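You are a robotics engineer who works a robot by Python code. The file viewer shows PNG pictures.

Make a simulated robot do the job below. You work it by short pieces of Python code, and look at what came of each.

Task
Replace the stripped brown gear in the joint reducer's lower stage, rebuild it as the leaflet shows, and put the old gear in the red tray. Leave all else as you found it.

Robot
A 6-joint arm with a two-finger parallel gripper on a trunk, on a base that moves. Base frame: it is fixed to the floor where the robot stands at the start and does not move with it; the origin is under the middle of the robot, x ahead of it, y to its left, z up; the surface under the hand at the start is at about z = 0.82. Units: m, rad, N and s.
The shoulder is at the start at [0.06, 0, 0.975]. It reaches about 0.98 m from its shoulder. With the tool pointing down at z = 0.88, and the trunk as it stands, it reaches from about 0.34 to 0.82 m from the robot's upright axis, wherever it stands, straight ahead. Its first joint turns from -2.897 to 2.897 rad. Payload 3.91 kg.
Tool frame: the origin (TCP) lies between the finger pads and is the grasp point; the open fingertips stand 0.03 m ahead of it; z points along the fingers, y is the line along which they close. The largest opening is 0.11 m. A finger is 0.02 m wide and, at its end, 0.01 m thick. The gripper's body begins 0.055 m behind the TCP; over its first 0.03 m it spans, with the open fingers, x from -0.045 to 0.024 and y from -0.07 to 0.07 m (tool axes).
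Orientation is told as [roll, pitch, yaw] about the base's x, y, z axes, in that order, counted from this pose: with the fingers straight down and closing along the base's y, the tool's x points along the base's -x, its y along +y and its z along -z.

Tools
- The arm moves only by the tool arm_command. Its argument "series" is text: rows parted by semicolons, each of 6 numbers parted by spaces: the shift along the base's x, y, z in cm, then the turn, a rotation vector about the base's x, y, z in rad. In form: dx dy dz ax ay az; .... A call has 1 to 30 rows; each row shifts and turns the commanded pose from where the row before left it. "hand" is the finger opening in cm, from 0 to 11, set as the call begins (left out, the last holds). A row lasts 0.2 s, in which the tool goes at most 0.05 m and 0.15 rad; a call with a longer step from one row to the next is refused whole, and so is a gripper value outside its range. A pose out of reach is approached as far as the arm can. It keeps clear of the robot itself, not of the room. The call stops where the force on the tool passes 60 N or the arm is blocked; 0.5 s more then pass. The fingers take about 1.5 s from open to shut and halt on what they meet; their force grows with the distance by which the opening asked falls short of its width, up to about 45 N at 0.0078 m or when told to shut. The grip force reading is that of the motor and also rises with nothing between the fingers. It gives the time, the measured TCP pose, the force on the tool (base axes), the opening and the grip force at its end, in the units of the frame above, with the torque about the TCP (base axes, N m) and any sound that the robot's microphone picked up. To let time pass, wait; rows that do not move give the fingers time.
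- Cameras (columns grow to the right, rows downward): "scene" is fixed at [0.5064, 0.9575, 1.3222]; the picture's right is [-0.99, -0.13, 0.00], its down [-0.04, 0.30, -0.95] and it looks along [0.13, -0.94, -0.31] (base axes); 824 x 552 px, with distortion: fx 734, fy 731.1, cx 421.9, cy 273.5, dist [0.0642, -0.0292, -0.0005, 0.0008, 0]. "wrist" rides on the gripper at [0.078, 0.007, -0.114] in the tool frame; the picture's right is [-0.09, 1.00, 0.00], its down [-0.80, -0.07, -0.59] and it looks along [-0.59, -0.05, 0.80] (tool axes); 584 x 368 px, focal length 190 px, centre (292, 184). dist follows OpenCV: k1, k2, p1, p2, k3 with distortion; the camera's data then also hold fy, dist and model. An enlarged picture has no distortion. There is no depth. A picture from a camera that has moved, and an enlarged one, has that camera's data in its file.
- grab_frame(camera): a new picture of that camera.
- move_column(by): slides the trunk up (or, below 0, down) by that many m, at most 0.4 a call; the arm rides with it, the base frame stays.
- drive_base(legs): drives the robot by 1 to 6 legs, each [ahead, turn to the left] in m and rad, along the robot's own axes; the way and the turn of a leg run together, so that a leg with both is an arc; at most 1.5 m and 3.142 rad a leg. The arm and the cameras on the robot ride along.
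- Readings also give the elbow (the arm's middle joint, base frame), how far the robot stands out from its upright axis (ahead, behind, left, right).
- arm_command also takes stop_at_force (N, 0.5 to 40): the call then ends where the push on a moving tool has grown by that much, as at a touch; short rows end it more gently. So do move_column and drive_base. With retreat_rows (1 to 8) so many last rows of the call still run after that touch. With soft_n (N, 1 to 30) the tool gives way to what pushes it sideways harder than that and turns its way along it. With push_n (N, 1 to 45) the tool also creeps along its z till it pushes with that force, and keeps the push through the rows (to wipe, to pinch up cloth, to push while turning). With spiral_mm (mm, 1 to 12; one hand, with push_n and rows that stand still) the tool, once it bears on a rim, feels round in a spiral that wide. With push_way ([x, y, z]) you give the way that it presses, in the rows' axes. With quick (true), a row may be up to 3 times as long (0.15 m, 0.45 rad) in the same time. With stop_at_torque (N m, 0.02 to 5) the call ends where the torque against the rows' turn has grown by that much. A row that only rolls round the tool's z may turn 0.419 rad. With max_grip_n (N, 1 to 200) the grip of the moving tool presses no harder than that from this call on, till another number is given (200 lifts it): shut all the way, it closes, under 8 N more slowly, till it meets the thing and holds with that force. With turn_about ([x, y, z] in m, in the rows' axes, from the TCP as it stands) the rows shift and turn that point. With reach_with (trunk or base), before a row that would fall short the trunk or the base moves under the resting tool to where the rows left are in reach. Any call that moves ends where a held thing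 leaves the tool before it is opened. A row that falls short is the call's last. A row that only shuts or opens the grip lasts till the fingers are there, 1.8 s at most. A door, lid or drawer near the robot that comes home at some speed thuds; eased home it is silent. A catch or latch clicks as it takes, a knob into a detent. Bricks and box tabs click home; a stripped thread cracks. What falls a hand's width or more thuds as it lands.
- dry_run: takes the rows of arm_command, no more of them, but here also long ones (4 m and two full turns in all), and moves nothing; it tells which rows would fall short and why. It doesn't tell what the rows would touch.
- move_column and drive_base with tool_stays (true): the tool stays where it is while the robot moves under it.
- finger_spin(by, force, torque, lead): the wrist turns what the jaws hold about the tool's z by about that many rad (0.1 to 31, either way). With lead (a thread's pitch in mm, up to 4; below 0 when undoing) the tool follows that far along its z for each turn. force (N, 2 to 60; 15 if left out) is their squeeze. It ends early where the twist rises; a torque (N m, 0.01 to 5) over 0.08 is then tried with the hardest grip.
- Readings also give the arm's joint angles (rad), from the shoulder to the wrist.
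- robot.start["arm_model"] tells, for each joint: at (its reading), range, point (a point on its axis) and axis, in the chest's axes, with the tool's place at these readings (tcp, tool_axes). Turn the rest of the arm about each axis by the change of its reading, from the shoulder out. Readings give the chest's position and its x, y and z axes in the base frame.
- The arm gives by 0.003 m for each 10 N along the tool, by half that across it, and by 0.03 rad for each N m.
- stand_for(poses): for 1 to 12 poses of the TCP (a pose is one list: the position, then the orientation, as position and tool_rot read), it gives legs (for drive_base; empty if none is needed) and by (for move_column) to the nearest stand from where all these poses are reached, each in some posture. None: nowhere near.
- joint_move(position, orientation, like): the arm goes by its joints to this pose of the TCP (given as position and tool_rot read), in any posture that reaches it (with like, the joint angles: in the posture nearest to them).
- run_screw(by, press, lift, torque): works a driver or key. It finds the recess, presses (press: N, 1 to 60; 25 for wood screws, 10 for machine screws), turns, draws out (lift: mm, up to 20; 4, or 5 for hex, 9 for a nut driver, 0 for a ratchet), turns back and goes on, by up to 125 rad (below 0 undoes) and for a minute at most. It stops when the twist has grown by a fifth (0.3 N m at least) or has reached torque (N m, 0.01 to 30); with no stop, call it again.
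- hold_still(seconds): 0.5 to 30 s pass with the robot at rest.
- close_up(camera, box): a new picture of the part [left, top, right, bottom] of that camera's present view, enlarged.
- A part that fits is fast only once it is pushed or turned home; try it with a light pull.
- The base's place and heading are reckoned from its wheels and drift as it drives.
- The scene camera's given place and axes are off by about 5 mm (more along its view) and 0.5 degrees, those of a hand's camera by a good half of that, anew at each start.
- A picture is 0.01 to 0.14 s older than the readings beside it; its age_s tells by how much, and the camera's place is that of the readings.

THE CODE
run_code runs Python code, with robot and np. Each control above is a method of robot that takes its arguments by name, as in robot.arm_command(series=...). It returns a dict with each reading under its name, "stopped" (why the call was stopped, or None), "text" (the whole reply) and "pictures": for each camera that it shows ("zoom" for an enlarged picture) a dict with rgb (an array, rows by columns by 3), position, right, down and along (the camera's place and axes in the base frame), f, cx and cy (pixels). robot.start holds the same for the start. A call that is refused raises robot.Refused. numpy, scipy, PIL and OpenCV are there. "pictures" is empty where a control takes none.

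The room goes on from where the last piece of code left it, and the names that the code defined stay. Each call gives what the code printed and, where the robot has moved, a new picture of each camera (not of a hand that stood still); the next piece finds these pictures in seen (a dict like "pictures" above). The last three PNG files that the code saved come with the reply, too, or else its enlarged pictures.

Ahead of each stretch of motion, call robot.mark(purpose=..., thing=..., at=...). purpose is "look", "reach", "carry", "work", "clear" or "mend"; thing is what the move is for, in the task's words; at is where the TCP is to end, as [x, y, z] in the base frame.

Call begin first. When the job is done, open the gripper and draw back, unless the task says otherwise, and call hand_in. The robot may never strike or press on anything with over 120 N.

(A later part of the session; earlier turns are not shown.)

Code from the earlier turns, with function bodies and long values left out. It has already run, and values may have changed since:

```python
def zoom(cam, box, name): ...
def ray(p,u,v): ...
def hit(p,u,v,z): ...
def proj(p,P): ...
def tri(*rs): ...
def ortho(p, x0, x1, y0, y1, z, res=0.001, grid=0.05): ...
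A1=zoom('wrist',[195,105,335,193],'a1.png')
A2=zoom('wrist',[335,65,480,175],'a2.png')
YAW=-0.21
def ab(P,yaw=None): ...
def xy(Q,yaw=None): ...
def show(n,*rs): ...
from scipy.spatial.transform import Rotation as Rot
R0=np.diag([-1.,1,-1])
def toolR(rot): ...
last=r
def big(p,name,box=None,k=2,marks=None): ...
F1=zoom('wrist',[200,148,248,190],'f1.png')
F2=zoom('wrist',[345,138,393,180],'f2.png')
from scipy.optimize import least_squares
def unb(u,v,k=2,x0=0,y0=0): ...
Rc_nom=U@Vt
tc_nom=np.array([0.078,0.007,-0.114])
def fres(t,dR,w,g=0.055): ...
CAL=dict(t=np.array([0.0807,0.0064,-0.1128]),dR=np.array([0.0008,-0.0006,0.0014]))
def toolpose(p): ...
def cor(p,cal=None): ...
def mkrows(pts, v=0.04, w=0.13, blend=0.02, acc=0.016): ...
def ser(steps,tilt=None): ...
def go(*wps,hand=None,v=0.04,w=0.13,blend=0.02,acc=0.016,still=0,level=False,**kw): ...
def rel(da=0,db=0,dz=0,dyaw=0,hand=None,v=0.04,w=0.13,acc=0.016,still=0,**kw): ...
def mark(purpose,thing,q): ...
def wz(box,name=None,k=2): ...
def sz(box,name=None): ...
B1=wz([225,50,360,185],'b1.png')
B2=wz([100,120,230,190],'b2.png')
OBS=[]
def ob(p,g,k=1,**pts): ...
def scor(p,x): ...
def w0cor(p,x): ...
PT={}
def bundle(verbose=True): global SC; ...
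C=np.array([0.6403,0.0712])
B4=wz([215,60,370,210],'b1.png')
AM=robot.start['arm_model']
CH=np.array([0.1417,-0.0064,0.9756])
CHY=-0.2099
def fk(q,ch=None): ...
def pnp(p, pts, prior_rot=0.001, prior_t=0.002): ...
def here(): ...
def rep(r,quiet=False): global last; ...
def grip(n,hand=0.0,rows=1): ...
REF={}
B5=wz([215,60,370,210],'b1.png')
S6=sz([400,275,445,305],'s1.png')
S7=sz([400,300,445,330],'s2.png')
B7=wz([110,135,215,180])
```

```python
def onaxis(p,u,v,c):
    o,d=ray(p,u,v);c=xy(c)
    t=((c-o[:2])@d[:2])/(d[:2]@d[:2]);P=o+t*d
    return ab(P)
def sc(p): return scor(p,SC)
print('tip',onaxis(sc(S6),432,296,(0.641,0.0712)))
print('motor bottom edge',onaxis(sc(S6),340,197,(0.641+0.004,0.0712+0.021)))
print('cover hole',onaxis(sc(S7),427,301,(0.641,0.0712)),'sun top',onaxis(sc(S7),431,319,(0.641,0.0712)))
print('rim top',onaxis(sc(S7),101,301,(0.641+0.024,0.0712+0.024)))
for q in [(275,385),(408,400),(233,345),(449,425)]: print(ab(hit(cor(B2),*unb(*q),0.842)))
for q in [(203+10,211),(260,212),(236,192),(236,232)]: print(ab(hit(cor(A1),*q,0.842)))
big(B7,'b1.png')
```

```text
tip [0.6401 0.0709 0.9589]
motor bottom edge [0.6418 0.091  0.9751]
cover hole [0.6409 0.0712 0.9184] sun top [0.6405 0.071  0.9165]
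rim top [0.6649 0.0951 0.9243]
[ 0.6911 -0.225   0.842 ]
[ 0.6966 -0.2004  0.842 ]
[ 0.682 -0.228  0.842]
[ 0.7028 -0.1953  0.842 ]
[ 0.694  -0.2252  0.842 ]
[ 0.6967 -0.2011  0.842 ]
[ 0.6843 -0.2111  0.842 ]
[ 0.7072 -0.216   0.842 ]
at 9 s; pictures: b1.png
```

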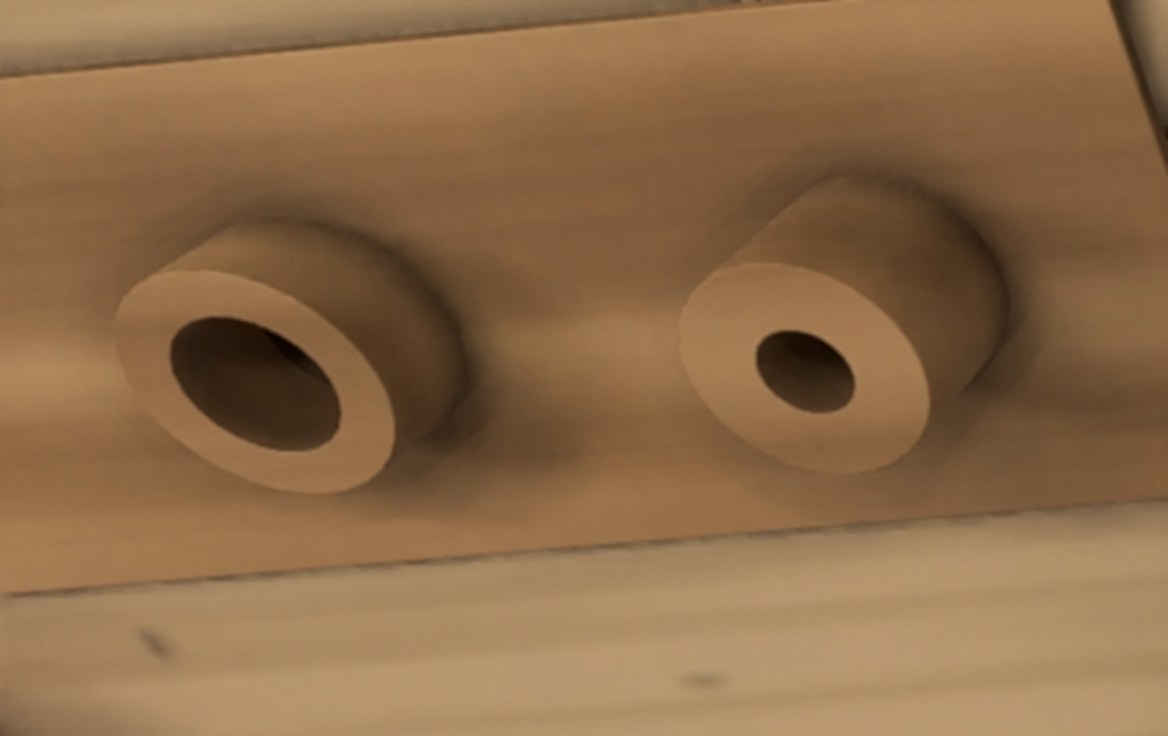

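```python
ob(B7,'w',2,post1=(806,371),post2=(256,384))
ob(B5,'w',2,nFR=(381,198),nFL=(763,161),sFR=(339,58),sFL=(798,8))
PM=np.array([0.6947,-0.2131])
mark('carry','motor',(*PM,0.8916))
go((0.675,-0.08,1.025,YAW),(*PM,0.99),(*PM,0.925),blend=0.06,level=True,v=0.045)
B8=wz([215,90,370,210],'b1.png')
B9=wz([330,60,560,200],'b2.png')
S8=sz([415,255,515,325],'s1.png')
```

```text
t 11.8 at [ 0.6948 -0.2144  0.9261] e [-0.0007 -0.0081 -0.2096] (read [ 0.6947 -0.2136  0.9253]) F(ab) [ 0.5 -0.5 -2.6] M(ab) [-0.01  0.01  0.  ] gap 0.0416 gf 22.0
at 12 s; pictures: scene, wrist, b1.png, b2.png, s1.png
```

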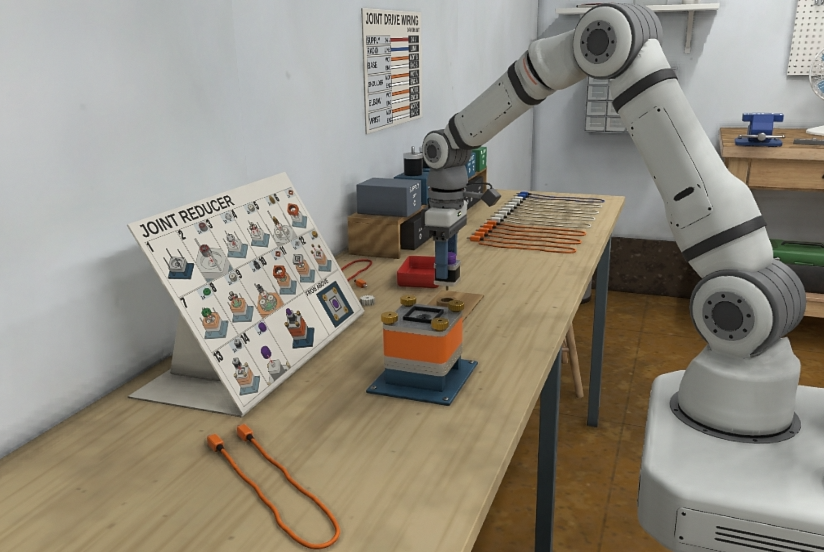

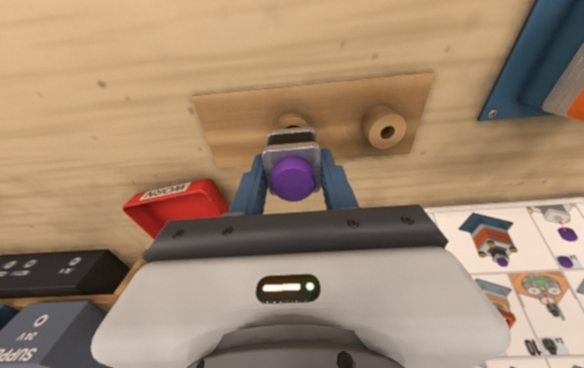

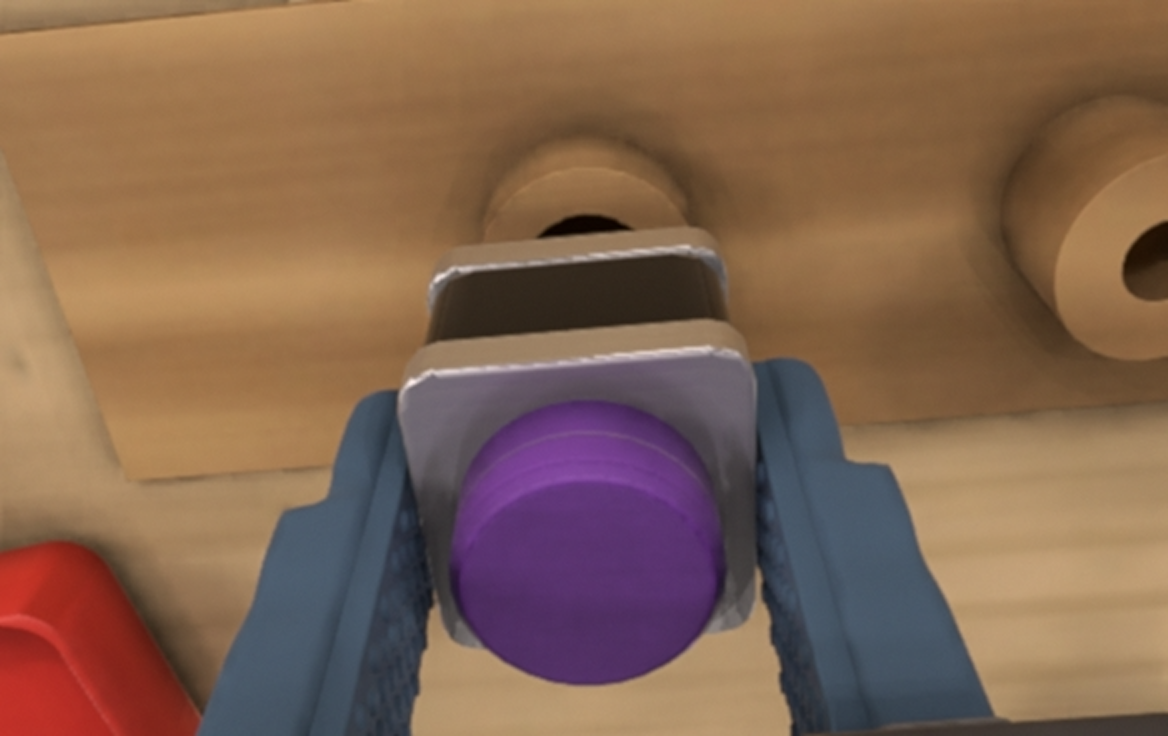

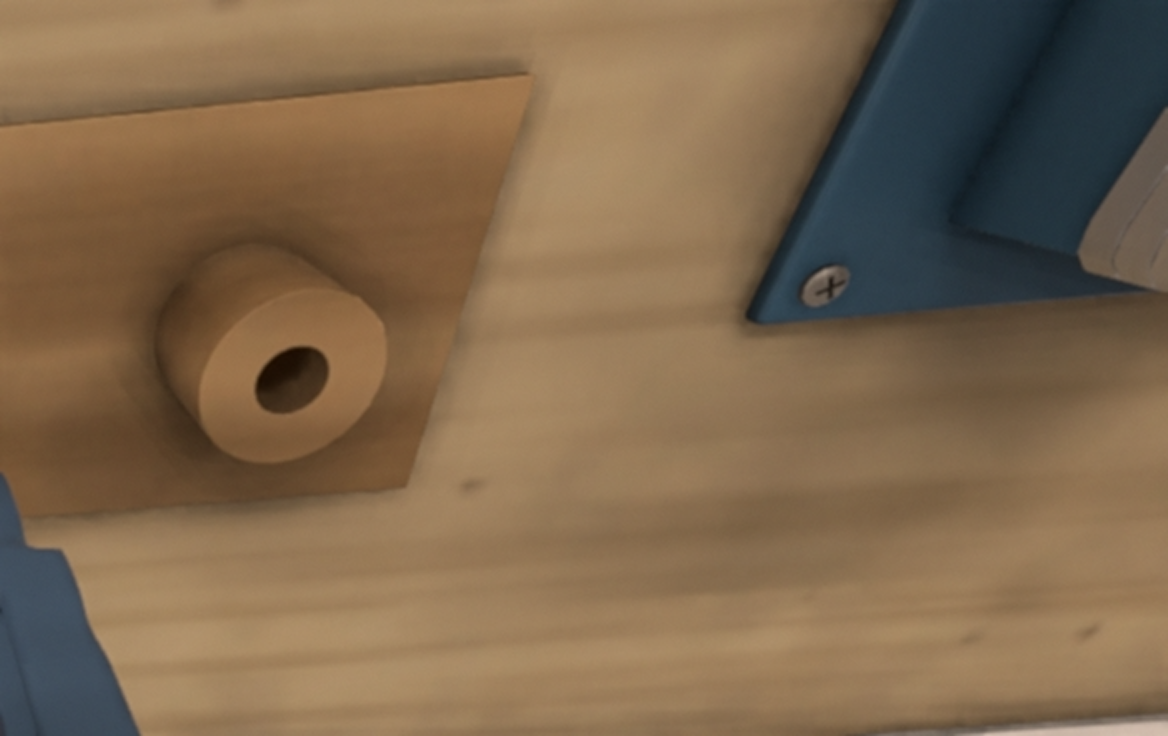

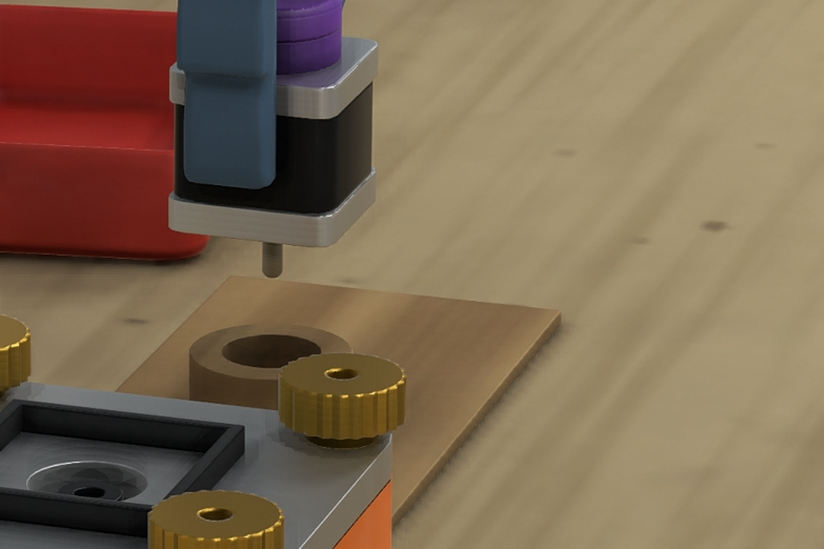

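```python
ob(B9,'w',2,post1=(292,380),sBR=(828,288))
TILT=np.array([-0.0022,-0.0051])
def ser(steps,tilt=None):
    global TILT
    out=[]
    for st in steps:
        d=xy(st[:3])*100
        t=(np.array(tilt)/len(steps)) if tilt is not None else (0,0)
        out.append('%.4f %.4f %.4f %.5f %.5f %.5f'%(d[0],d[1],d[2],t[0],t[1],st[3]))
    if tilt is not None: TILT=TILT+np.array(tilt)
    return '; '.join(out)
def rel(da=0,db=0,dz=0,dyaw=0,hand=None,v=0.04,w=0.13,acc=0.016,still=0,tilt=None,**kw):
    st=mkrows([[0,0,0,0],[da,db,dz,dyaw]],v,w,0,acc)
    s=ser(st,tilt)+'; 0 0 0 0 0 0'*still
    if hand is not None: kw['hand']=hand*100
    return rep(robot.arm_command(series=s,**kw))
rel(db=0.001,dz=-0.026,tilt=(0.0015,0.0061),v=0.015)
rel(dz=-0.014,v=0.003,stop_at_force=4,still=0)
S9=sz([415,265,495,325],'s1.png')
```

```text
t 12.8 at [ 0.6945 -0.2123  0.9008] e [-0.0036 -0.0004 -0.2097] (read [ 0.6948 -0.2122  0.8998]) F(ab) [-0.2 -0.  -2.9] M(ab) [-0.04 -0.03 -0.02] gap 0.0416 gf 22.3
t 14.4 at [ 0.6953 -0.2118  0.8912] e [-0.0046 -0.0004 -0.2099] (read [ 0.6954 -0.2115  0.8896]) F(ab) [ 0.1 -0.1 -2.7] M(ab) [-0.01 -0.    0.  ] gap 0.0416 gf 22.6 STOP: stopped in row 5: the force on the tool changed by as much as was asked; the commanded pose now lies on the row's line, as far along as the tool got // stopped in row 5: the force on the tool changed by as much as was asked; the commanded pose now lies on the row's line, as far along as the tool got
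at 14 s; pictures: scene, wrist, s1.png
```

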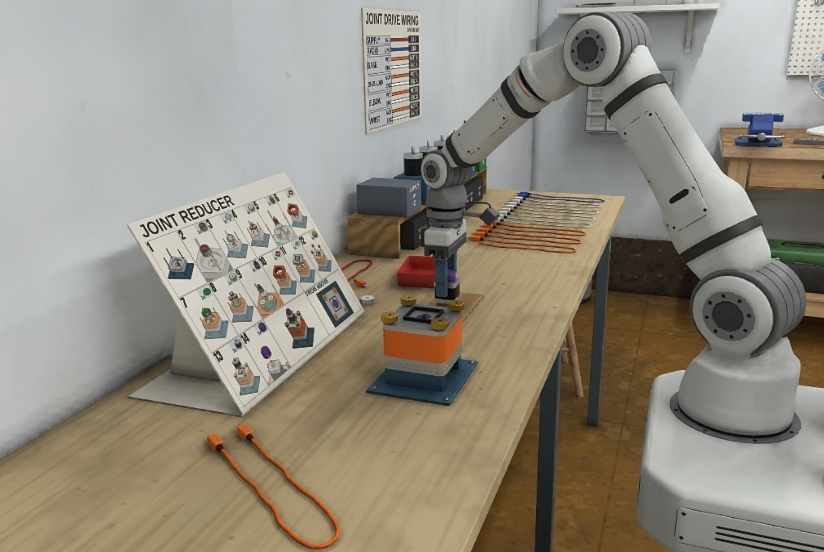

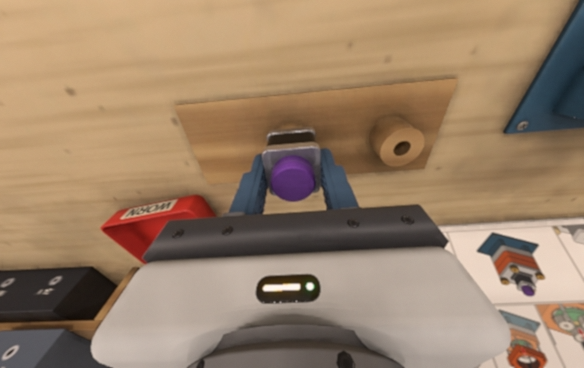

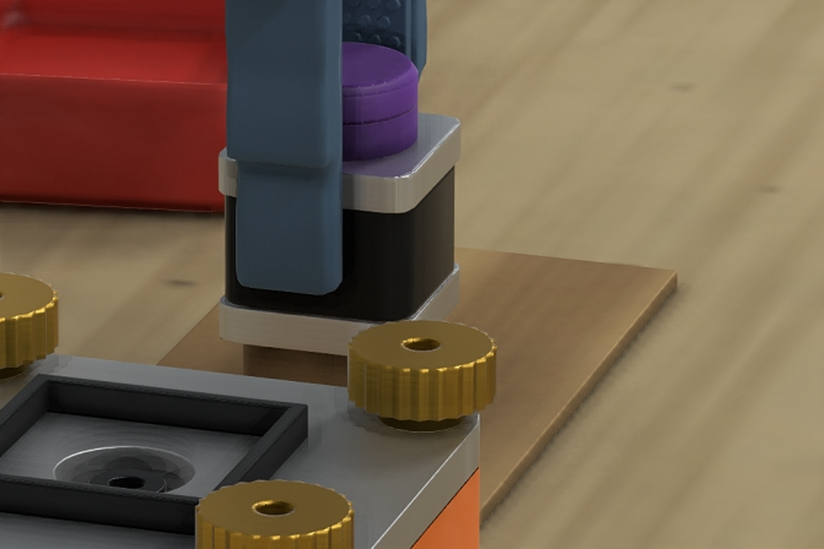

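```python
_toolpose=toolpose
def toolpose(p):
    if 'pose' in p: return p['pose']
    return _toolpose(p)
def wz(box,name=None,k=2):
    p=robot.close_up(camera='wrist',box=[float(x) for x in box])['pictures']['zoom']
    H,e=here(); p['pose']=(xy(H),toolR(e))
    if name: big(p,name,k=k)
    return p
def rep(r,quiet=False):
    global last
    last=r
    P=np.array(r['position'])
    H,e=here()
    s='t %.1f at %s e %s (read %s) F(ab) %s M(ab) %s gap %.4f gf %.1f'%(r['time_s'],H,e,ab(P),ab(r['ft_force']).round(1),ab(r['wrist_torque']).round(2),r['finger_gap'],r['finger_force'])
    if r.get('stopped'): s+=' STOP: '+str(r['stopped'])[:110]
    known=('time_s','position','tool_rot','ft_force','wrist_torque','finger_gap','finger_force','joint angles','elbow','trunk travel','robot x','stands out','chest','joints allow')
    ex=[l for l in r['text'].split('\n') if l and not l.startswith(known) and l!=r.get('stopped')]
    if ex: s+=' // '+' ; '.join(ex)
    if abs(r['chest position'][2]-CH[2])>0.0015: s+=' CHEST %s'%r['chest position']
    if not quiet: print(s)
    return r
def openh(w): return rep(robot.arm_command(series='0 0 0 0 0 0',hand=w*100))
REF['motor_park']=(here(),last['joint angles'],wz([215,60,370,210]))
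mark('clear','motor',(*PM,0.96))
openh(0.056)
REF['motor_park_open']=(here(),last['joint angles'],wz([215,60,370,210]))
NUT={k:ab(PT['n'+k])[:2] for k in('FR','FL','BR','BL')}
NUT['BR']=NUT['FR']+NUT['BL']-NUT['FL']
print(NUT)
go((None,None,0.95),v=0.04)
mark('reach','thumb nut',(*NUT['FR'],0.975))
go((0.67,-0.15,0.99,YAW),(*NUT['FR'],0.995),(*NUT['FR'],0.975),hand=0.036,blend=0.04)
B10=wz([215,80,400,200],'b1.png')
S10=sz([385,270,475,340],'s1.png')
```

```text
t 14.9 at [ 0.6955 -0.2109  0.8921] e [-0.0049 -0.0002 -0.2096] (read [ 0.6949 -0.2114  0.8912]) F(ab) [-0.2  0.1  0.3] M(ab) [-0.03 -0.02  0.  ] gap 0.0557 gf 0.0 // mean force: [-0.17, -0.42, -1.01]
{'FR': array([0.6018, 0.0324]), 'FL': array([0.602 , 0.1107]), 'BR': array([0.68  , 0.0322]), 'BL': array([0.6802, 0.1105])}
t 15.9 at [ 0.6938 -0.213   0.9515] e [-0.0052 -0.0016 -0.2097] (read [ 0.6943 -0.2127  0.9504]) F(ab) [0.1 0.9 0.5] M(ab) [-0.03  0.03  0.03] gap 0.0557 gf 0.0
t 18.2 at [0.604  0.0338 0.9745] e [-0.004  -0.002  -0.2087] (read [0.6044 0.0326 0.9736]) F(ab) [ 0.1 -0.1  0.3] M(ab) [-0.01  0.05  0.  ] gap 0.0358 gf 0.1
at 18 s; pictures: scene, wrist, b1.png, s1.png
```

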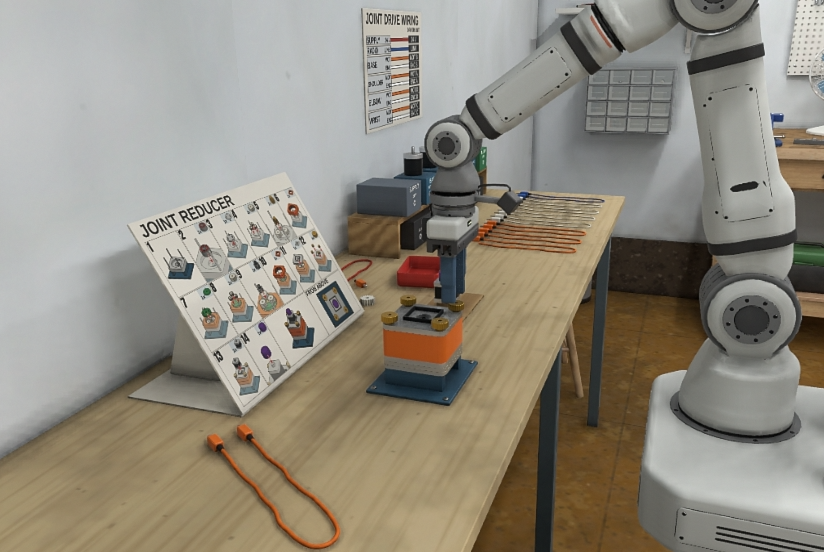

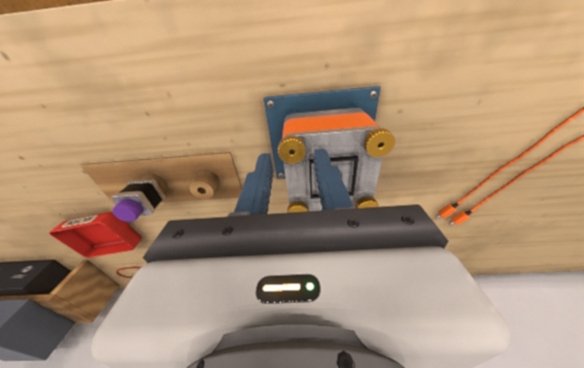

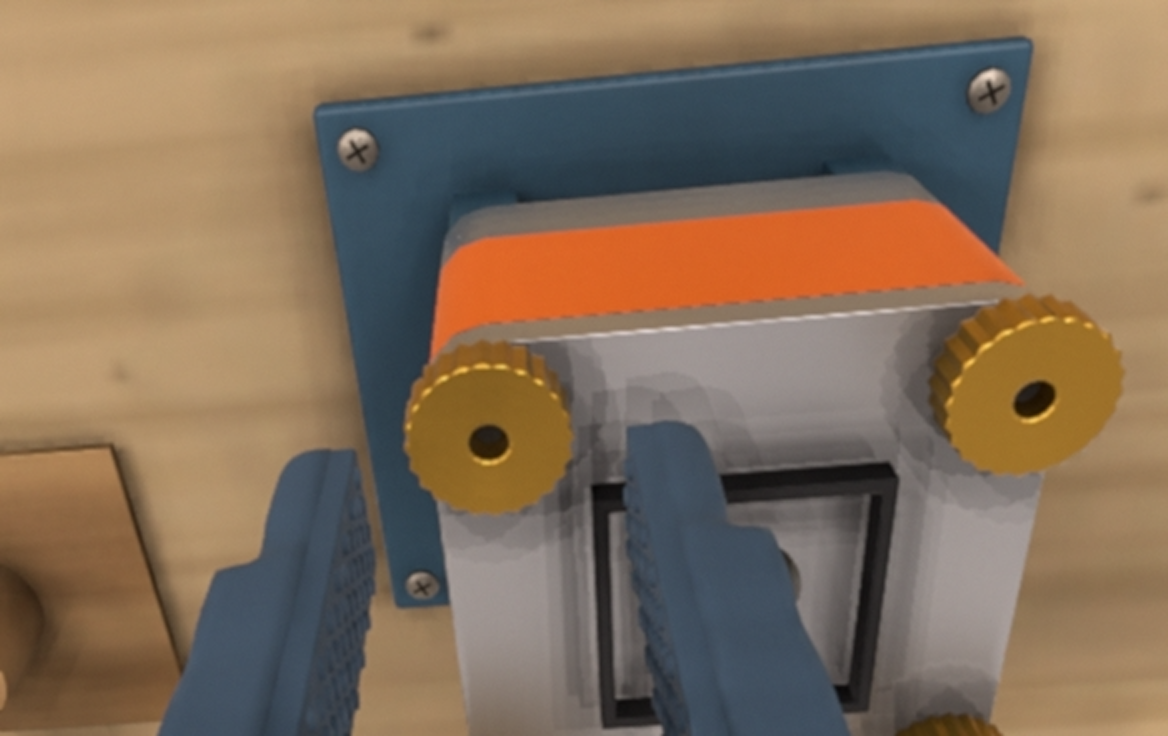

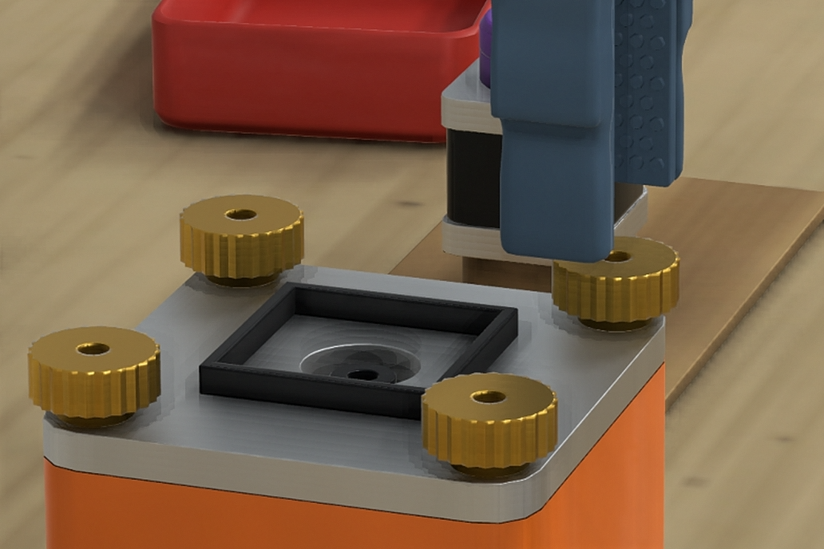

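```python
ob(B10,'w',2,nFR=(490,444),nFL=(1034,401),sFR=(357,151),sFL=(990,91),sBR=(421,586))
ob(S10,'s',nBR=(240,214),nBL=(93,349),nFL=(488,396))
import inspect
def bundle(verbose=True,sp=0.0005,sr=0.0007):
    global SC
    from collections import Counter
    names=[n for n,c in Counter(o[2] for o in OBS).items() if c>=2]
    obs=[o for o in OBS if o[2] in names]
    P0=[PT[n] if n in PT else tri(*[ray(cor(o[0]) if o[1]!='s' else sc(o[0]),o[3],o[4]) for o in obs if o[2]==n])[0] for n in names]
    poses=sorted({tuple(o[0]['position']) for o in obs if o[1]!='s'})
    pics={}
    for o in obs: pics.setdefault(id(o[0]),(o[0],o[1],[]))[2].append((names.index(o[2]),o[3],o[4]))
    def res(x,split=False):
        cal=dict(t=x[:3],dR=x[3:6]);out=[]
        Pn=x[16:16+3*len(names)].reshape(-1,3);dp=x[16+3*len(names):].reshape(-1,6)
        for p,g,L in pics.values():
            L=np.array(L)
            if g=='s': q=scor(p,x[7:13])
            else:
                q=cor(p,cal); d=dp[poses.index(tuple(p['position']))];dR=Rot.from_rotvec(d[3:]).as_matrix();T0=toolpose(p)[0]
                q.update(position=T0+d[:3]+dR@(q['position']-T0),right=dR@q['right'],down=dR@q['down'],along=dR@q['along'])
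                if g=='w0': q=w0cor(q,x[13:16])
            out+=list(((proj(q,Pn[L[:,0].astype(int)])-L[:,1:])/0.6).ravel())
        if split: return np.array(out).reshape(-1,2)
        return np.r_[out,fres(x[:3],x[3:6],x[6])/1.0,x[3:6]/0.005,x[7:10]/0.007,x[10:13]/0.01,x[13:16]/0.004,dp[:,:3].ravel()/sp,dp[:,3:].ravel()/sr]
    s=least_squares(res,np.r_[CAL['t'],CAL['dR'],0.0095,np.zeros(9),np.ravel(P0),np.zeros(6*len(poses))],x_scale=0.001)
    x=s.x;CAL.update(t=x[:3],dR=x[3:6]);SC=x[7:13]
    for i,n in enumerate(names): PT[n]=x[16+3*i:19+3*i]
    if verbose:
        print('cal',x[:7],'scene',SC,'rms',np.sqrt(np.mean(res(x,True)**2)).round(2),'max',np.abs(res(x,True)).max().round(2))
        print('dp mm/mrad\n',(x[16+3*len(names):].reshape(-1,6)*1000).round(1))
        for n in names: print(n,ab(PT[n]))
bundle()
```

```text
cal [ 0.0802  0.0064 -0.1131  0.0045 -0.0011  0.0013  0.0095] scene [-0.0021  0.0027 -0.002  -0.0005 -0.0025  0.0068] rms 0.57 max 1.62
dp mm/mrad
 [[-0.  -0.   0.   0.  -0.1  0.1]
 [-0.   0.5 -0.1  0.5  0.3 -0.4]
 [ 0.  -0.3 -0.4 -0.  -0.1 -0. ]
 [ 0.3 -0.1  0.  -0.1 -0.  -0.1]
 [ 0.3  0.3  0.6  0.1  0.2  0.5]
 [ 0.1 -0.5  0.5 -0.4 -0.  -0.4]
 [-0.6  0.  -0.6 -0.1 -0.2  0.1]]
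nFL [0.6016 0.1109 0.9322]
nFR [0.6014 0.0327 0.9323]
sFR [0.5839 0.0054 0.825 ]
sBR [0.6961 0.0053 0.8255]
post1 [ 0.6948 -0.1187  0.8532]
sFL [0.5841 0.1379 0.8248]
post2 [ 0.694  -0.2126  0.8423]
gear [ 0.8581 -0.2074  0.8294]
nBR [0.6799 0.0323 0.9321]
nBL [0.6799 0.1107 0.9318]
at 18 s; pictures: none, as the robot has not moved
```

```python
C=np.array([0.6407,0.0717])
NUT={k:ab(PT['n'+k])[:2] for k in('FR','FL','BR','BL')}
H,e=here()
CMD=np.r_[H,YAW]   # running estimate of the commanded pose
def track(k=0.35):
    global CMD
    H,e=here(); CMD[:3]+=k*(H-CMD[:3]); CMD[3]+=k*((e[2]-CMD[3]+np.pi)%(2*np.pi)-np.pi)
def send(st,hand=None,still=0,tilt=None,**kw):
    global CMD
    s=ser(st,tilt)+'; 0 0 0 0 0 0'*still
    if hand is not None: kw['hand']=hand*100
    r=rep(robot.arm_command(series=s,**kw))
    D=np.sum(st,axis=0)
    if r['stopped'] or 'push_n' in kw or 'soft_n' in kw:
        H,e=here();cur=np.r_[H,e[2]]
        if 'push_n' in kw or 'soft_n' in kw: CMD=cur
        else:
            j=np.argmax(np.abs(D)*[1,1,1,0.05]);f=np.clip((cur[j]-CMD[j])/D[j],0,1) if D[j] else 0
            CMD=CMD+f*D
    else: CMD=CMD+D
    return r
def go(*wps,hand=None,v=0.04,w=0.13,blend=0.02,acc=0.016,still=0,tilt=None,trk=0.3,**kw):
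    pts=[CMD.copy()]
    for q in wps:
        q=list(q)+[None]*(4-len(q))
        pts.append(np.array([pts[-1][j] if q[j] is None else q[j] for j in range(4)]))
    r=send(mkrows(pts,v,w,blend,acc),hand,still,tilt,**kw)
    if trk and not r['stopped'] and np.linalg.norm(np.array(r['ft_force'])[:2])<2 and np.linalg.norm(pts[-1]-pts[0])>0.015: track(trk)
    return r
def rel(da=0,db=0,dz=0,dyaw=0,hand=None,v=0.04,w=0.13,acc=0.016,still=0,tilt=None,**kw):
    return send(mkrows([[0,0,0,0],[da,db,dz,dyaw]],v,w,0,acc),hand,still,tilt,**kw)
ZN=0.9562
mark('reach','thumb nut',(*NUT['FR'],ZN))
go((*NUT['FR'],ZN,YAW),v=0.012,tilt=(0.003,0.001))
N0=sz([432,285,482,325],'s1.png')
B11=wz([245,120,345,185],'b1.png')
```

```text
t 19.0 at [0.6015 0.0323 0.9552] e [ 0.0056  0.0022 -0.2097] (read [0.6013 0.0324 0.9546]) F(ab) [0.5 0.3 0. ] M(ab) [ 0.    0.   -0.01] gap 0.0358 gf 0.1
at 19 s; pictures: scene, wrist, s1.png, b1.png
```

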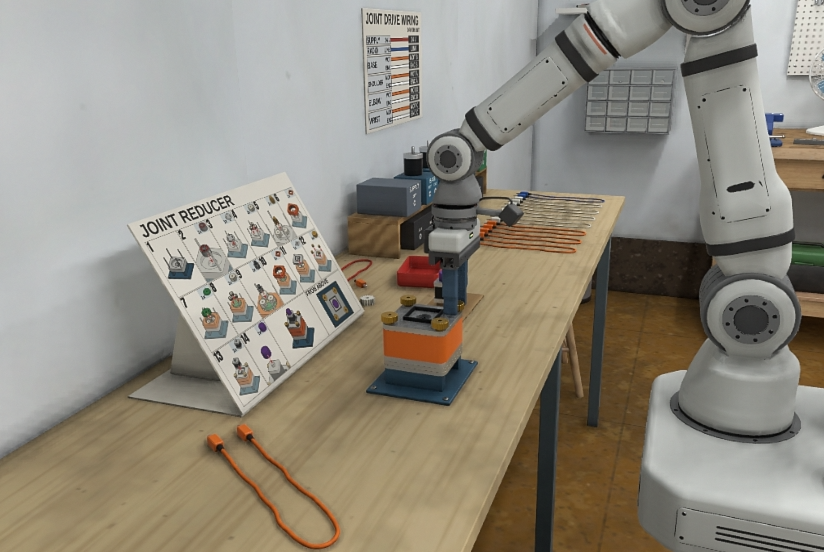

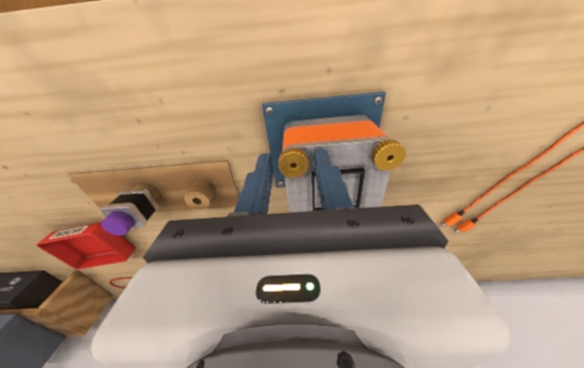

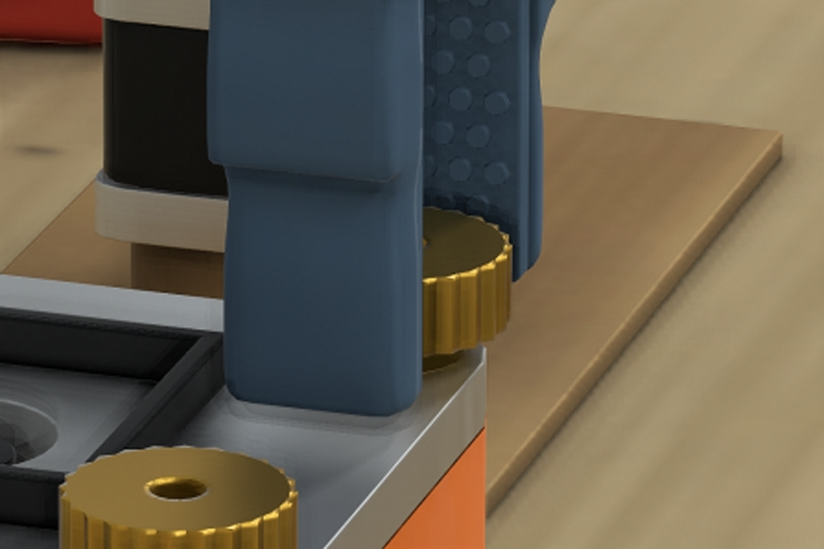

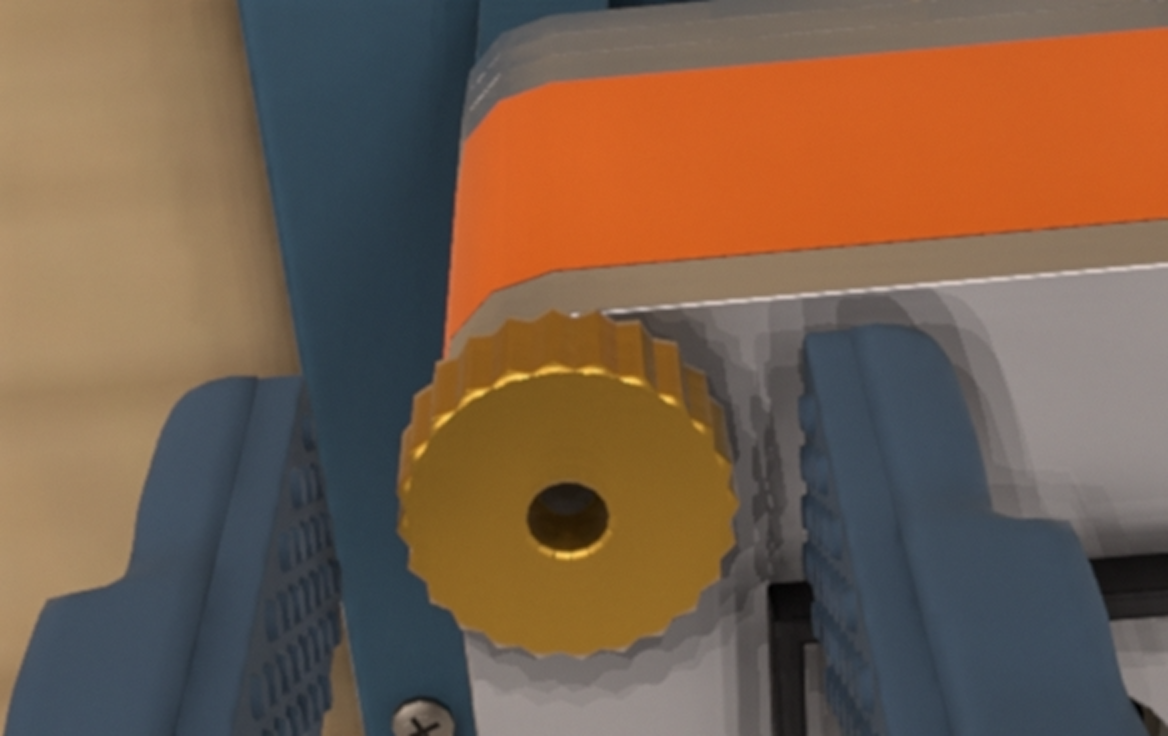

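```python
print(onaxis(sc(N0),320,410,(0.6015,0.0323+0.018+0.007)))
print('rim corner',onaxis(sc(S7),744,184,(C[0]-0.024,C[1]-0.024)),onaxis(sc(S7),744,236,(C[0]-0.024,C[1]-0.024)))
print('nut',ab(hit(cor(B11),*unb(568,520),0.9322)))
print('knurl bottom',onaxis(sc(S7),690,507,(NUT['FL'][0],NUT['FL'][1]+0.012)))
print(CMD,TILT)
```

```text
[0.6024 0.0576 0.9212]
rim corner [0.6164 0.0476 0.925 ] [0.6164 0.0476 0.9196]
nut [0.6019 0.0328 0.9322]
knurl bottom [0.5975 0.1215 0.9226]
[ 0.6014  0.0326  0.9559 -0.2099] [0.0023 0.002 ]
at 19 s; pictures: none, as the robot has not moved
```

```python
def unb2(u,v): return unb(u,v)
FOB=[(F1,unb(641,151),(1,-1),0.1099),(F1,unb(749,480),(-1,-1),0.1099),(F2,unb(416,136),(1,1),0.1099),(F2,unb(372,488),(-1,1),0.1099),
     (B11,unb(304,375),(1,-1),0.0358),(B11,unb(807,334),(1,1),0.0358),(B4,unb(394,464),(1,-1),0.0643),(B4,unb(779,433),(1,1),0.0643),(B1,unb(372,571),(1,-1),0.0643),(B1,unb(798,536),(1,1),0.0643)]
def fres2(t,dR,w,off,zt):
    out=[];Rc=Rc_nom@Rot.from_rotvec(dR).as_matrix()
    for F,(u,v),(sx,sy),g in FOB:
        q=Rc.T@(np.array([sx*w,sy*(g/2+off),zt])-t)
        out+= [F['f']*q[0]/q[2]+F['cx']-u,F['f']*q[1]/q[2]+F['cy']-v]
    return np.array(out)
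s=least_squares(lambda x:np.r_[fres2(x[:3],x[5:],x[3],x[4],0.03),x[5:]/0.005],np.r_[tc_nom,0.01,0,0,0,0],x_scale=0.001);print(s.x,s.fun.round(1))
H,e=here();T=xy(H);R=toolR(e)
m=[proj(sc(N0),T+R@np.array([x,y,0.03])) for x,y in[(-.01,.0179),(.01,.0179),(-.01,.0279),(.01,.0279),(.01,-.0179),(.01,-.0279)]]
m+=[proj(sc(N0),PT['nFR']),proj(sc(N0),PT['nFL'])]
big(N0,'s1.png',k=1,marks=m)
```

```text
[ 0.0819  0.0057 -0.115   0.0097  0.0009  0.001   0.003   0.0018] [ 0.4  0.3  0.  -0.2  0.8  0.1 -0.4  0.1 -0.5  0.1 -0.4 -0.1 -0.3 -0.  -1.  -0.3 -0.  -0.5  0.1 -0.5  0.2  0.6  0.4]
at 19 s; pictures: s1.png
```

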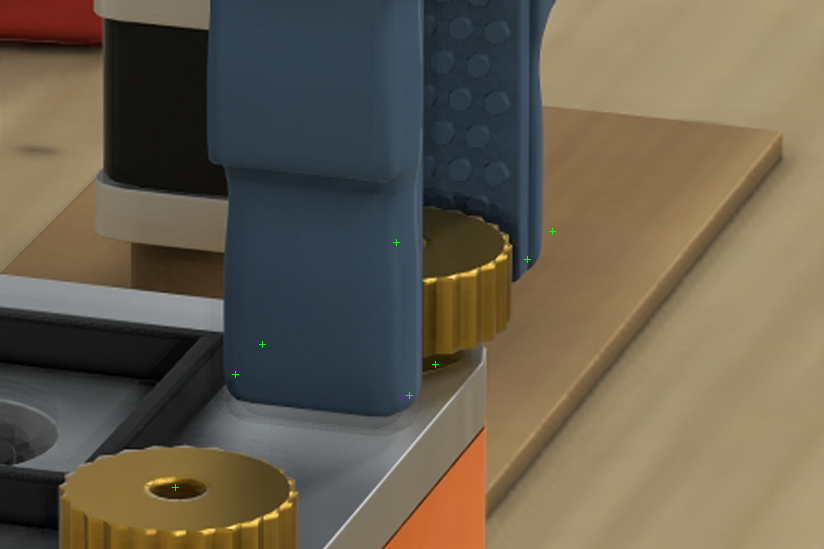

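```python
ob(B11,'w',2,nFR=(568,520),sBR=(423,727))
ob(N0,'s',nFL=(177,488))
def bundle(verbose=True,sp=0.0005,sr=0.0007):
    global SC
    from collections import Counter
    names=[n for n,c in Counter(o[2] for o in OBS).items() if c>=2]
    obs=[o for o in OBS if o[2] in names]
    P0=[PT[n] if n in PT else tri(*[ray(cor(o[0]) if o[1]!='s' else sc(o[0]),o[3],o[4]) for o in obs if o[2]==n])[0] for n in names]
    poses=sorted({tuple(o[0]['position']) for o in obs if o[1]!='s'})
    pics={}
    for o in obs: pics.setdefault(id(o[0]),(o[0],o[1],[]))[2].append((names.index(o[2]),o[3],o[4]))
    N=17
    def res(x,split=False):
        cal=dict(t=x[:3],dR=x[3:6]);out=[]
        Pn=x[N:N+3*len(names)].reshape(-1,3);dp=x[N+3*len(names):].reshape(-1,6)
        for p,g,L in pics.values():
            L=np.array(L)
            if g=='s': q=scor(p,x[7:13])
            else:
                q=cor(p,cal); d=dp[poses.index(tuple(p['position']))];dR=Rot.from_rotvec(d[3:]).as_matrix();T0=toolpose(p)[0]
                q.update(position=T0+d[:3]+dR@(q['position']-T0),right=dR@q['right'],down=dR@q['down'],along=dR@q['along'])
                if g=='w0': q=w0cor(q,x[13:16])
            out+=list(((proj(q,Pn[L[:,0].astype(int)])-L[:,1:])/0.6).ravel())
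        if split: return np.array(out).reshape(-1,2)
        return np.r_[out,fres2(x[:3],x[3:6],x[6],x[16],0.03)/0.7,x[3:6]/0.005,x[7:10]/0.007,x[10:13]/0.01,x[13:16]/0.004,dp[:,:3].ravel()/sp,dp[:,3:].ravel()/sr]
    s=least_squares(res,np.r_[CAL['t'],CAL['dR'],0.0095,np.zeros(9),0.0009,np.ravel(P0),np.zeros(6*len(poses))],x_scale=0.001)
    x=s.x;CAL.update(t=x[:3],dR=x[3:6]);SC=x[7:13]
    for i,n in enumerate(names): PT[n]=x[N+3*i:N+3+3*i]
    if verbose:
        print('cal',x[:7],x[16].round(4),'scene',SC,'rms',np.sqrt(np.mean(res(x,True)**2)).round(2),'max',np.abs(res(x,True)).max().round(2))
        print('dp mm/mrad\n',(x[N+3*len(names):].reshape(-1,6)*1000).round(1))
        for n in names: print(n,ab(PT[n]))
bundle()
m=[proj(sc(N0),T+R@np.array([x,y,0.03])) for x,y in[(-.01,.0179),(.01,.0179),(-.01,.0279),(.01,.0279),(.01,-.0179),(.01,-.0279)]]
m+=[proj(sc(N0),PT['nFR']),proj(sc(N0),PT['nFL'])]
big(N0,'s1.png',k=1,marks=m)
C=np.mean([ab(PT['n'+k])[:2] for k in('FR','FL','BR','BL')],axis=0);print(C)
print('rim corner',onaxis(sc(S7),744,184,(C[0]-0.024,C[1]-0.024)),onaxis(sc(S7),744,236,(C[0]-0.024,C[1]-0.024)))
```

```text
cal [ 0.0814  0.0061 -0.1153  0.0045  0.0007  0.0014  0.0097] 0.0009 scene [-0.0038  0.0019  0.0019 -0.0021 -0.0032  0.0064] rms 0.62 max 1.76
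dp mm/mrad
 [[-0.  -0.  -0.   0.  -0.   0.1]
 [ 0.1  0.4 -0.3  0.5  0.4 -0.5]
 [-0.2  0.  -0.  -0.1 -0.2 -0. ]
 [ 0.1 -0.3 -0.3  0.  -0.1  0. ]
 [ 0.4 -0.1 -0.  -0.1 -0.  -0.1]
 [ 0.3  0.3  0.7  0.1  0.2  0.5]
 [ 0.  -0.5  0.6 -0.4 -0.  -0.4]
 [-0.6  0.1 -0.5 -0.2 -0.2  0.2]]
nFL [0.6003 0.1109 0.9346]
nFR [0.6002 0.0328 0.9347]
sFR [0.5827 0.0056 0.8274]
sBR [0.6949 0.0058 0.8276]
post1 [ 0.6938 -0.1184  0.8552]
sFL [0.5828 0.1381 0.8273]
post2 [ 0.6929 -0.2122  0.8443]
gear [ 0.8569 -0.2068  0.8313]
nBR [0.6787 0.0324 0.9344]
nBL [0.6786 0.1109 0.9343]
[0.6395 0.0717]
rim corner [0.6153 0.0477 0.9273] [0.6153 0.0477 0.922 ]
at 19 s; pictures: s1.png
```

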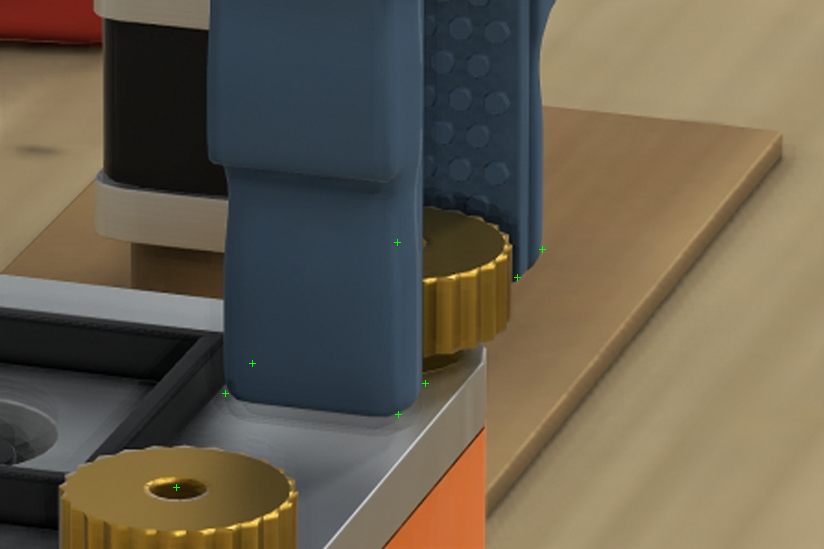

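```python
NUT={k:ab(PT['n'+k])[:2] for k in('FR','FL','BR','BL')}
ZN=0.9588
mark('work','thumb nut',(*NUT['FR'],ZN))
go((*NUT['FR'],ZN+0.0005,YAW),v=0.012,tilt=-TILT)
N1=sz([432,285,482,325])
r=rep(robot.finger_spin(by=-6.28,force=20,torque=0.6,lead=-1.0))
print(r['text'])
N2=sz([432,285,482,325],'s1.png')
B12=wz([245,120,345,185],'b1.png')
```

```text
t 19.6 at [0.6005 0.0322 0.9582] e [ 0.0063  0.0027 -0.209 ] (read [0.6003 0.0319 0.9575]) F(ab) [ 0.6 -0.2  0.3] M(ab) [0.01 0.01 0.01] gap 0.0358 gf 0.1
t 83.9 at [0.6005 0.0334 0.9604] e [ 0.0001  0.0053 -0.217 ] (read [0.6013 0.0313 0.9604]) F(ab) [-0.   0.7 -0.4] M(ab) [ 0.   -0.02 -0.01] gap 0.1101 gf 0.0 // mean force: [-0.06, 0.38, -0.06] ; fingers rolled: -6.283 ; strokes: 4
time_s: 83.9
position: [0.5946, -0.0947, 0.9604]
tool_rot: [0.0, 0.008, -0.219]
ft_force: [0.1, 0.7, -0.4]
mean force: [-0.06, 0.38, -0.06]
wrist_torque: [0.0, -0.02, -0.01]
finger_gap: 0.1101
finger_force: 0.0
joint angles: [-0.024, 0.131, 0.0, 2.115, 0.0, 0.902, 0.031]
elbow: [0.2863, -0.0346, 1.3676]
trunk travel left (down, up): [-0.4, 0.21]
robot x, y, heading: [0.1388, -0.0072, -0.209]
stands out: [0.508, 0.26, 0.263, 0.263]
chest position: [0.1416, -0.0064, 0.9756]
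chest axes: [[0.978, -0.2084, -0.0001], [0.2084, 0.978, 0.0], [0.0001, 0.0, 1.0]]
fingers rolled: -6.283
strokes: 4
at 84 s; pictures: scene, wrist, s1.png, b1.png
```

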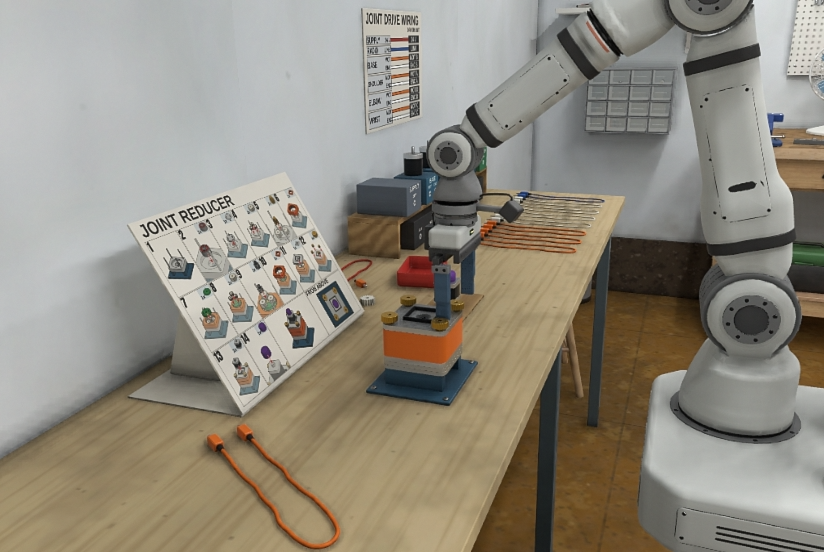

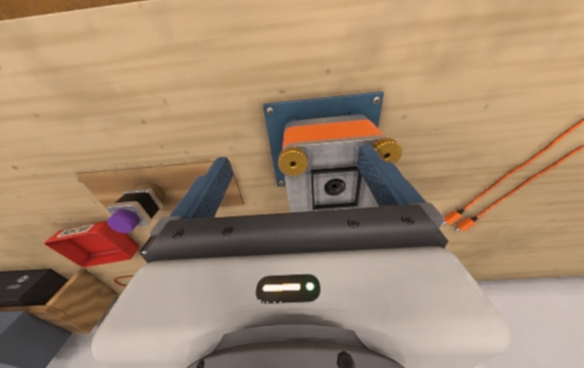

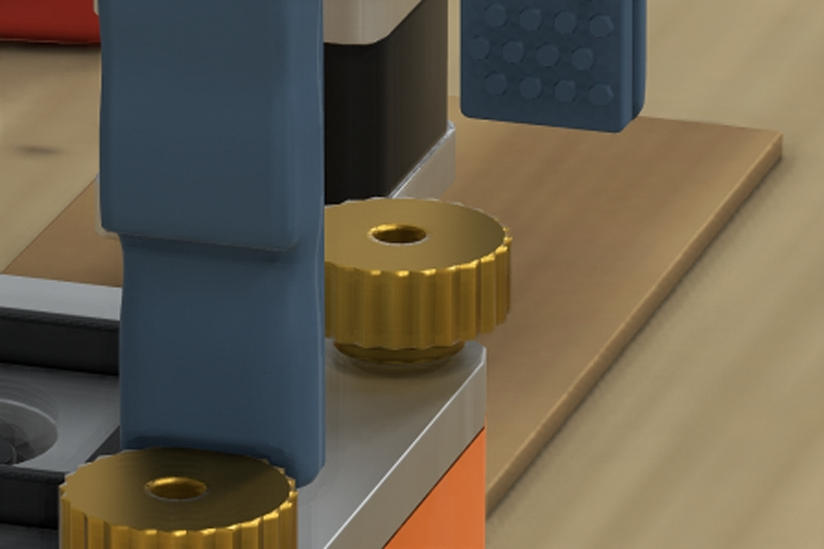

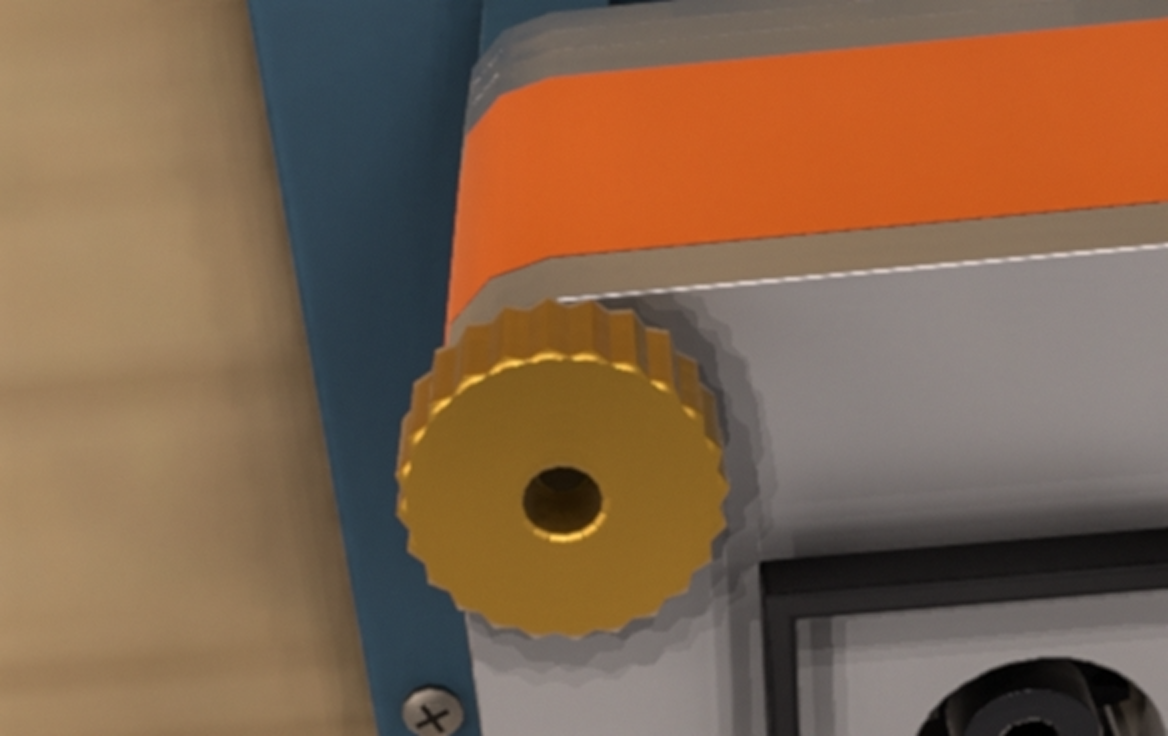

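```python
import time
print(onaxis(sc(N2),398,234,NUT['FR']),onaxis(sc(N2),177,488,NUT['FL']))
H,e=here();CMD=np.r_[NUT['FR'],H[2],e[2]]
YLO,YHI=YAW-2.65,YAW+2.65
def spinrows(dyaw,dz,extra=0.0,da=0,db=0):
    n=int(np.ceil((abs(dyaw)+0.2)/0.41));w=np.ones(n);w[0]=w[-1]=0.75 if n>2 else 1
    w/=w.sum()
    while np.abs(w*dyaw).max()>0.415:
        n+=1;w=np.ones(n);w[0]=w[-1]=0.75;w/=w.sum()
    st=np.zeros((n,4));st[:,3]=w*dyaw;st[:,2]=w*dz
    st[:min(n,3),2]+=extra/min(n,3)
    return st
try:
    print(robot.dry_run(series=ser(spinrows(2.6,0.0004,0.0015)))['text'])
except Exception as ex: print(ex)
t0=time.time()
mark('work','thumb nut',(*NUT['FR'],0.962))
grip(20)
d=YHI-CMD[3]
try:
    send(spinrows(d,d/2/np.pi*0.001,0.0013),still=3)
except robot.Refused as ex: print('refused',ex)
print(time.time()-t0)
N3=sz([432,285,482,325],'s1.png')
B13=wz([245,120,345,185],'b1.png')
```

```text
[0.6001 0.0327 0.9356] [0.6002 0.1109 0.9345]
every row is in reach
t 89.0 at [0.6002 0.0332 0.9605] e [ 0.0001  0.0068 -0.2175] (read [0.6011 0.0313 0.9605]) F(ab) [0.2 0.1 0.9] M(ab) [0.   0.   0.01] gap 0.0242 gf 17.3 // mean force: [-0.03, 0.03, 0.02]
t 91.1 at [0.5995 0.033  0.9609] e [0.0034 0.0044 2.442 ] (read [0.5999 0.0327 0.9606]) F(ab) [-3.4 -0.5 -1.5] M(ab) [ 0.03  0.03 -0.03] gap 0.0242 gf 17.5 // mean force: [-0.88, -0.24, -2.02]
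16.1042902469635
at 91 s; pictures: scene, wrist, s1.png, b1.png
```

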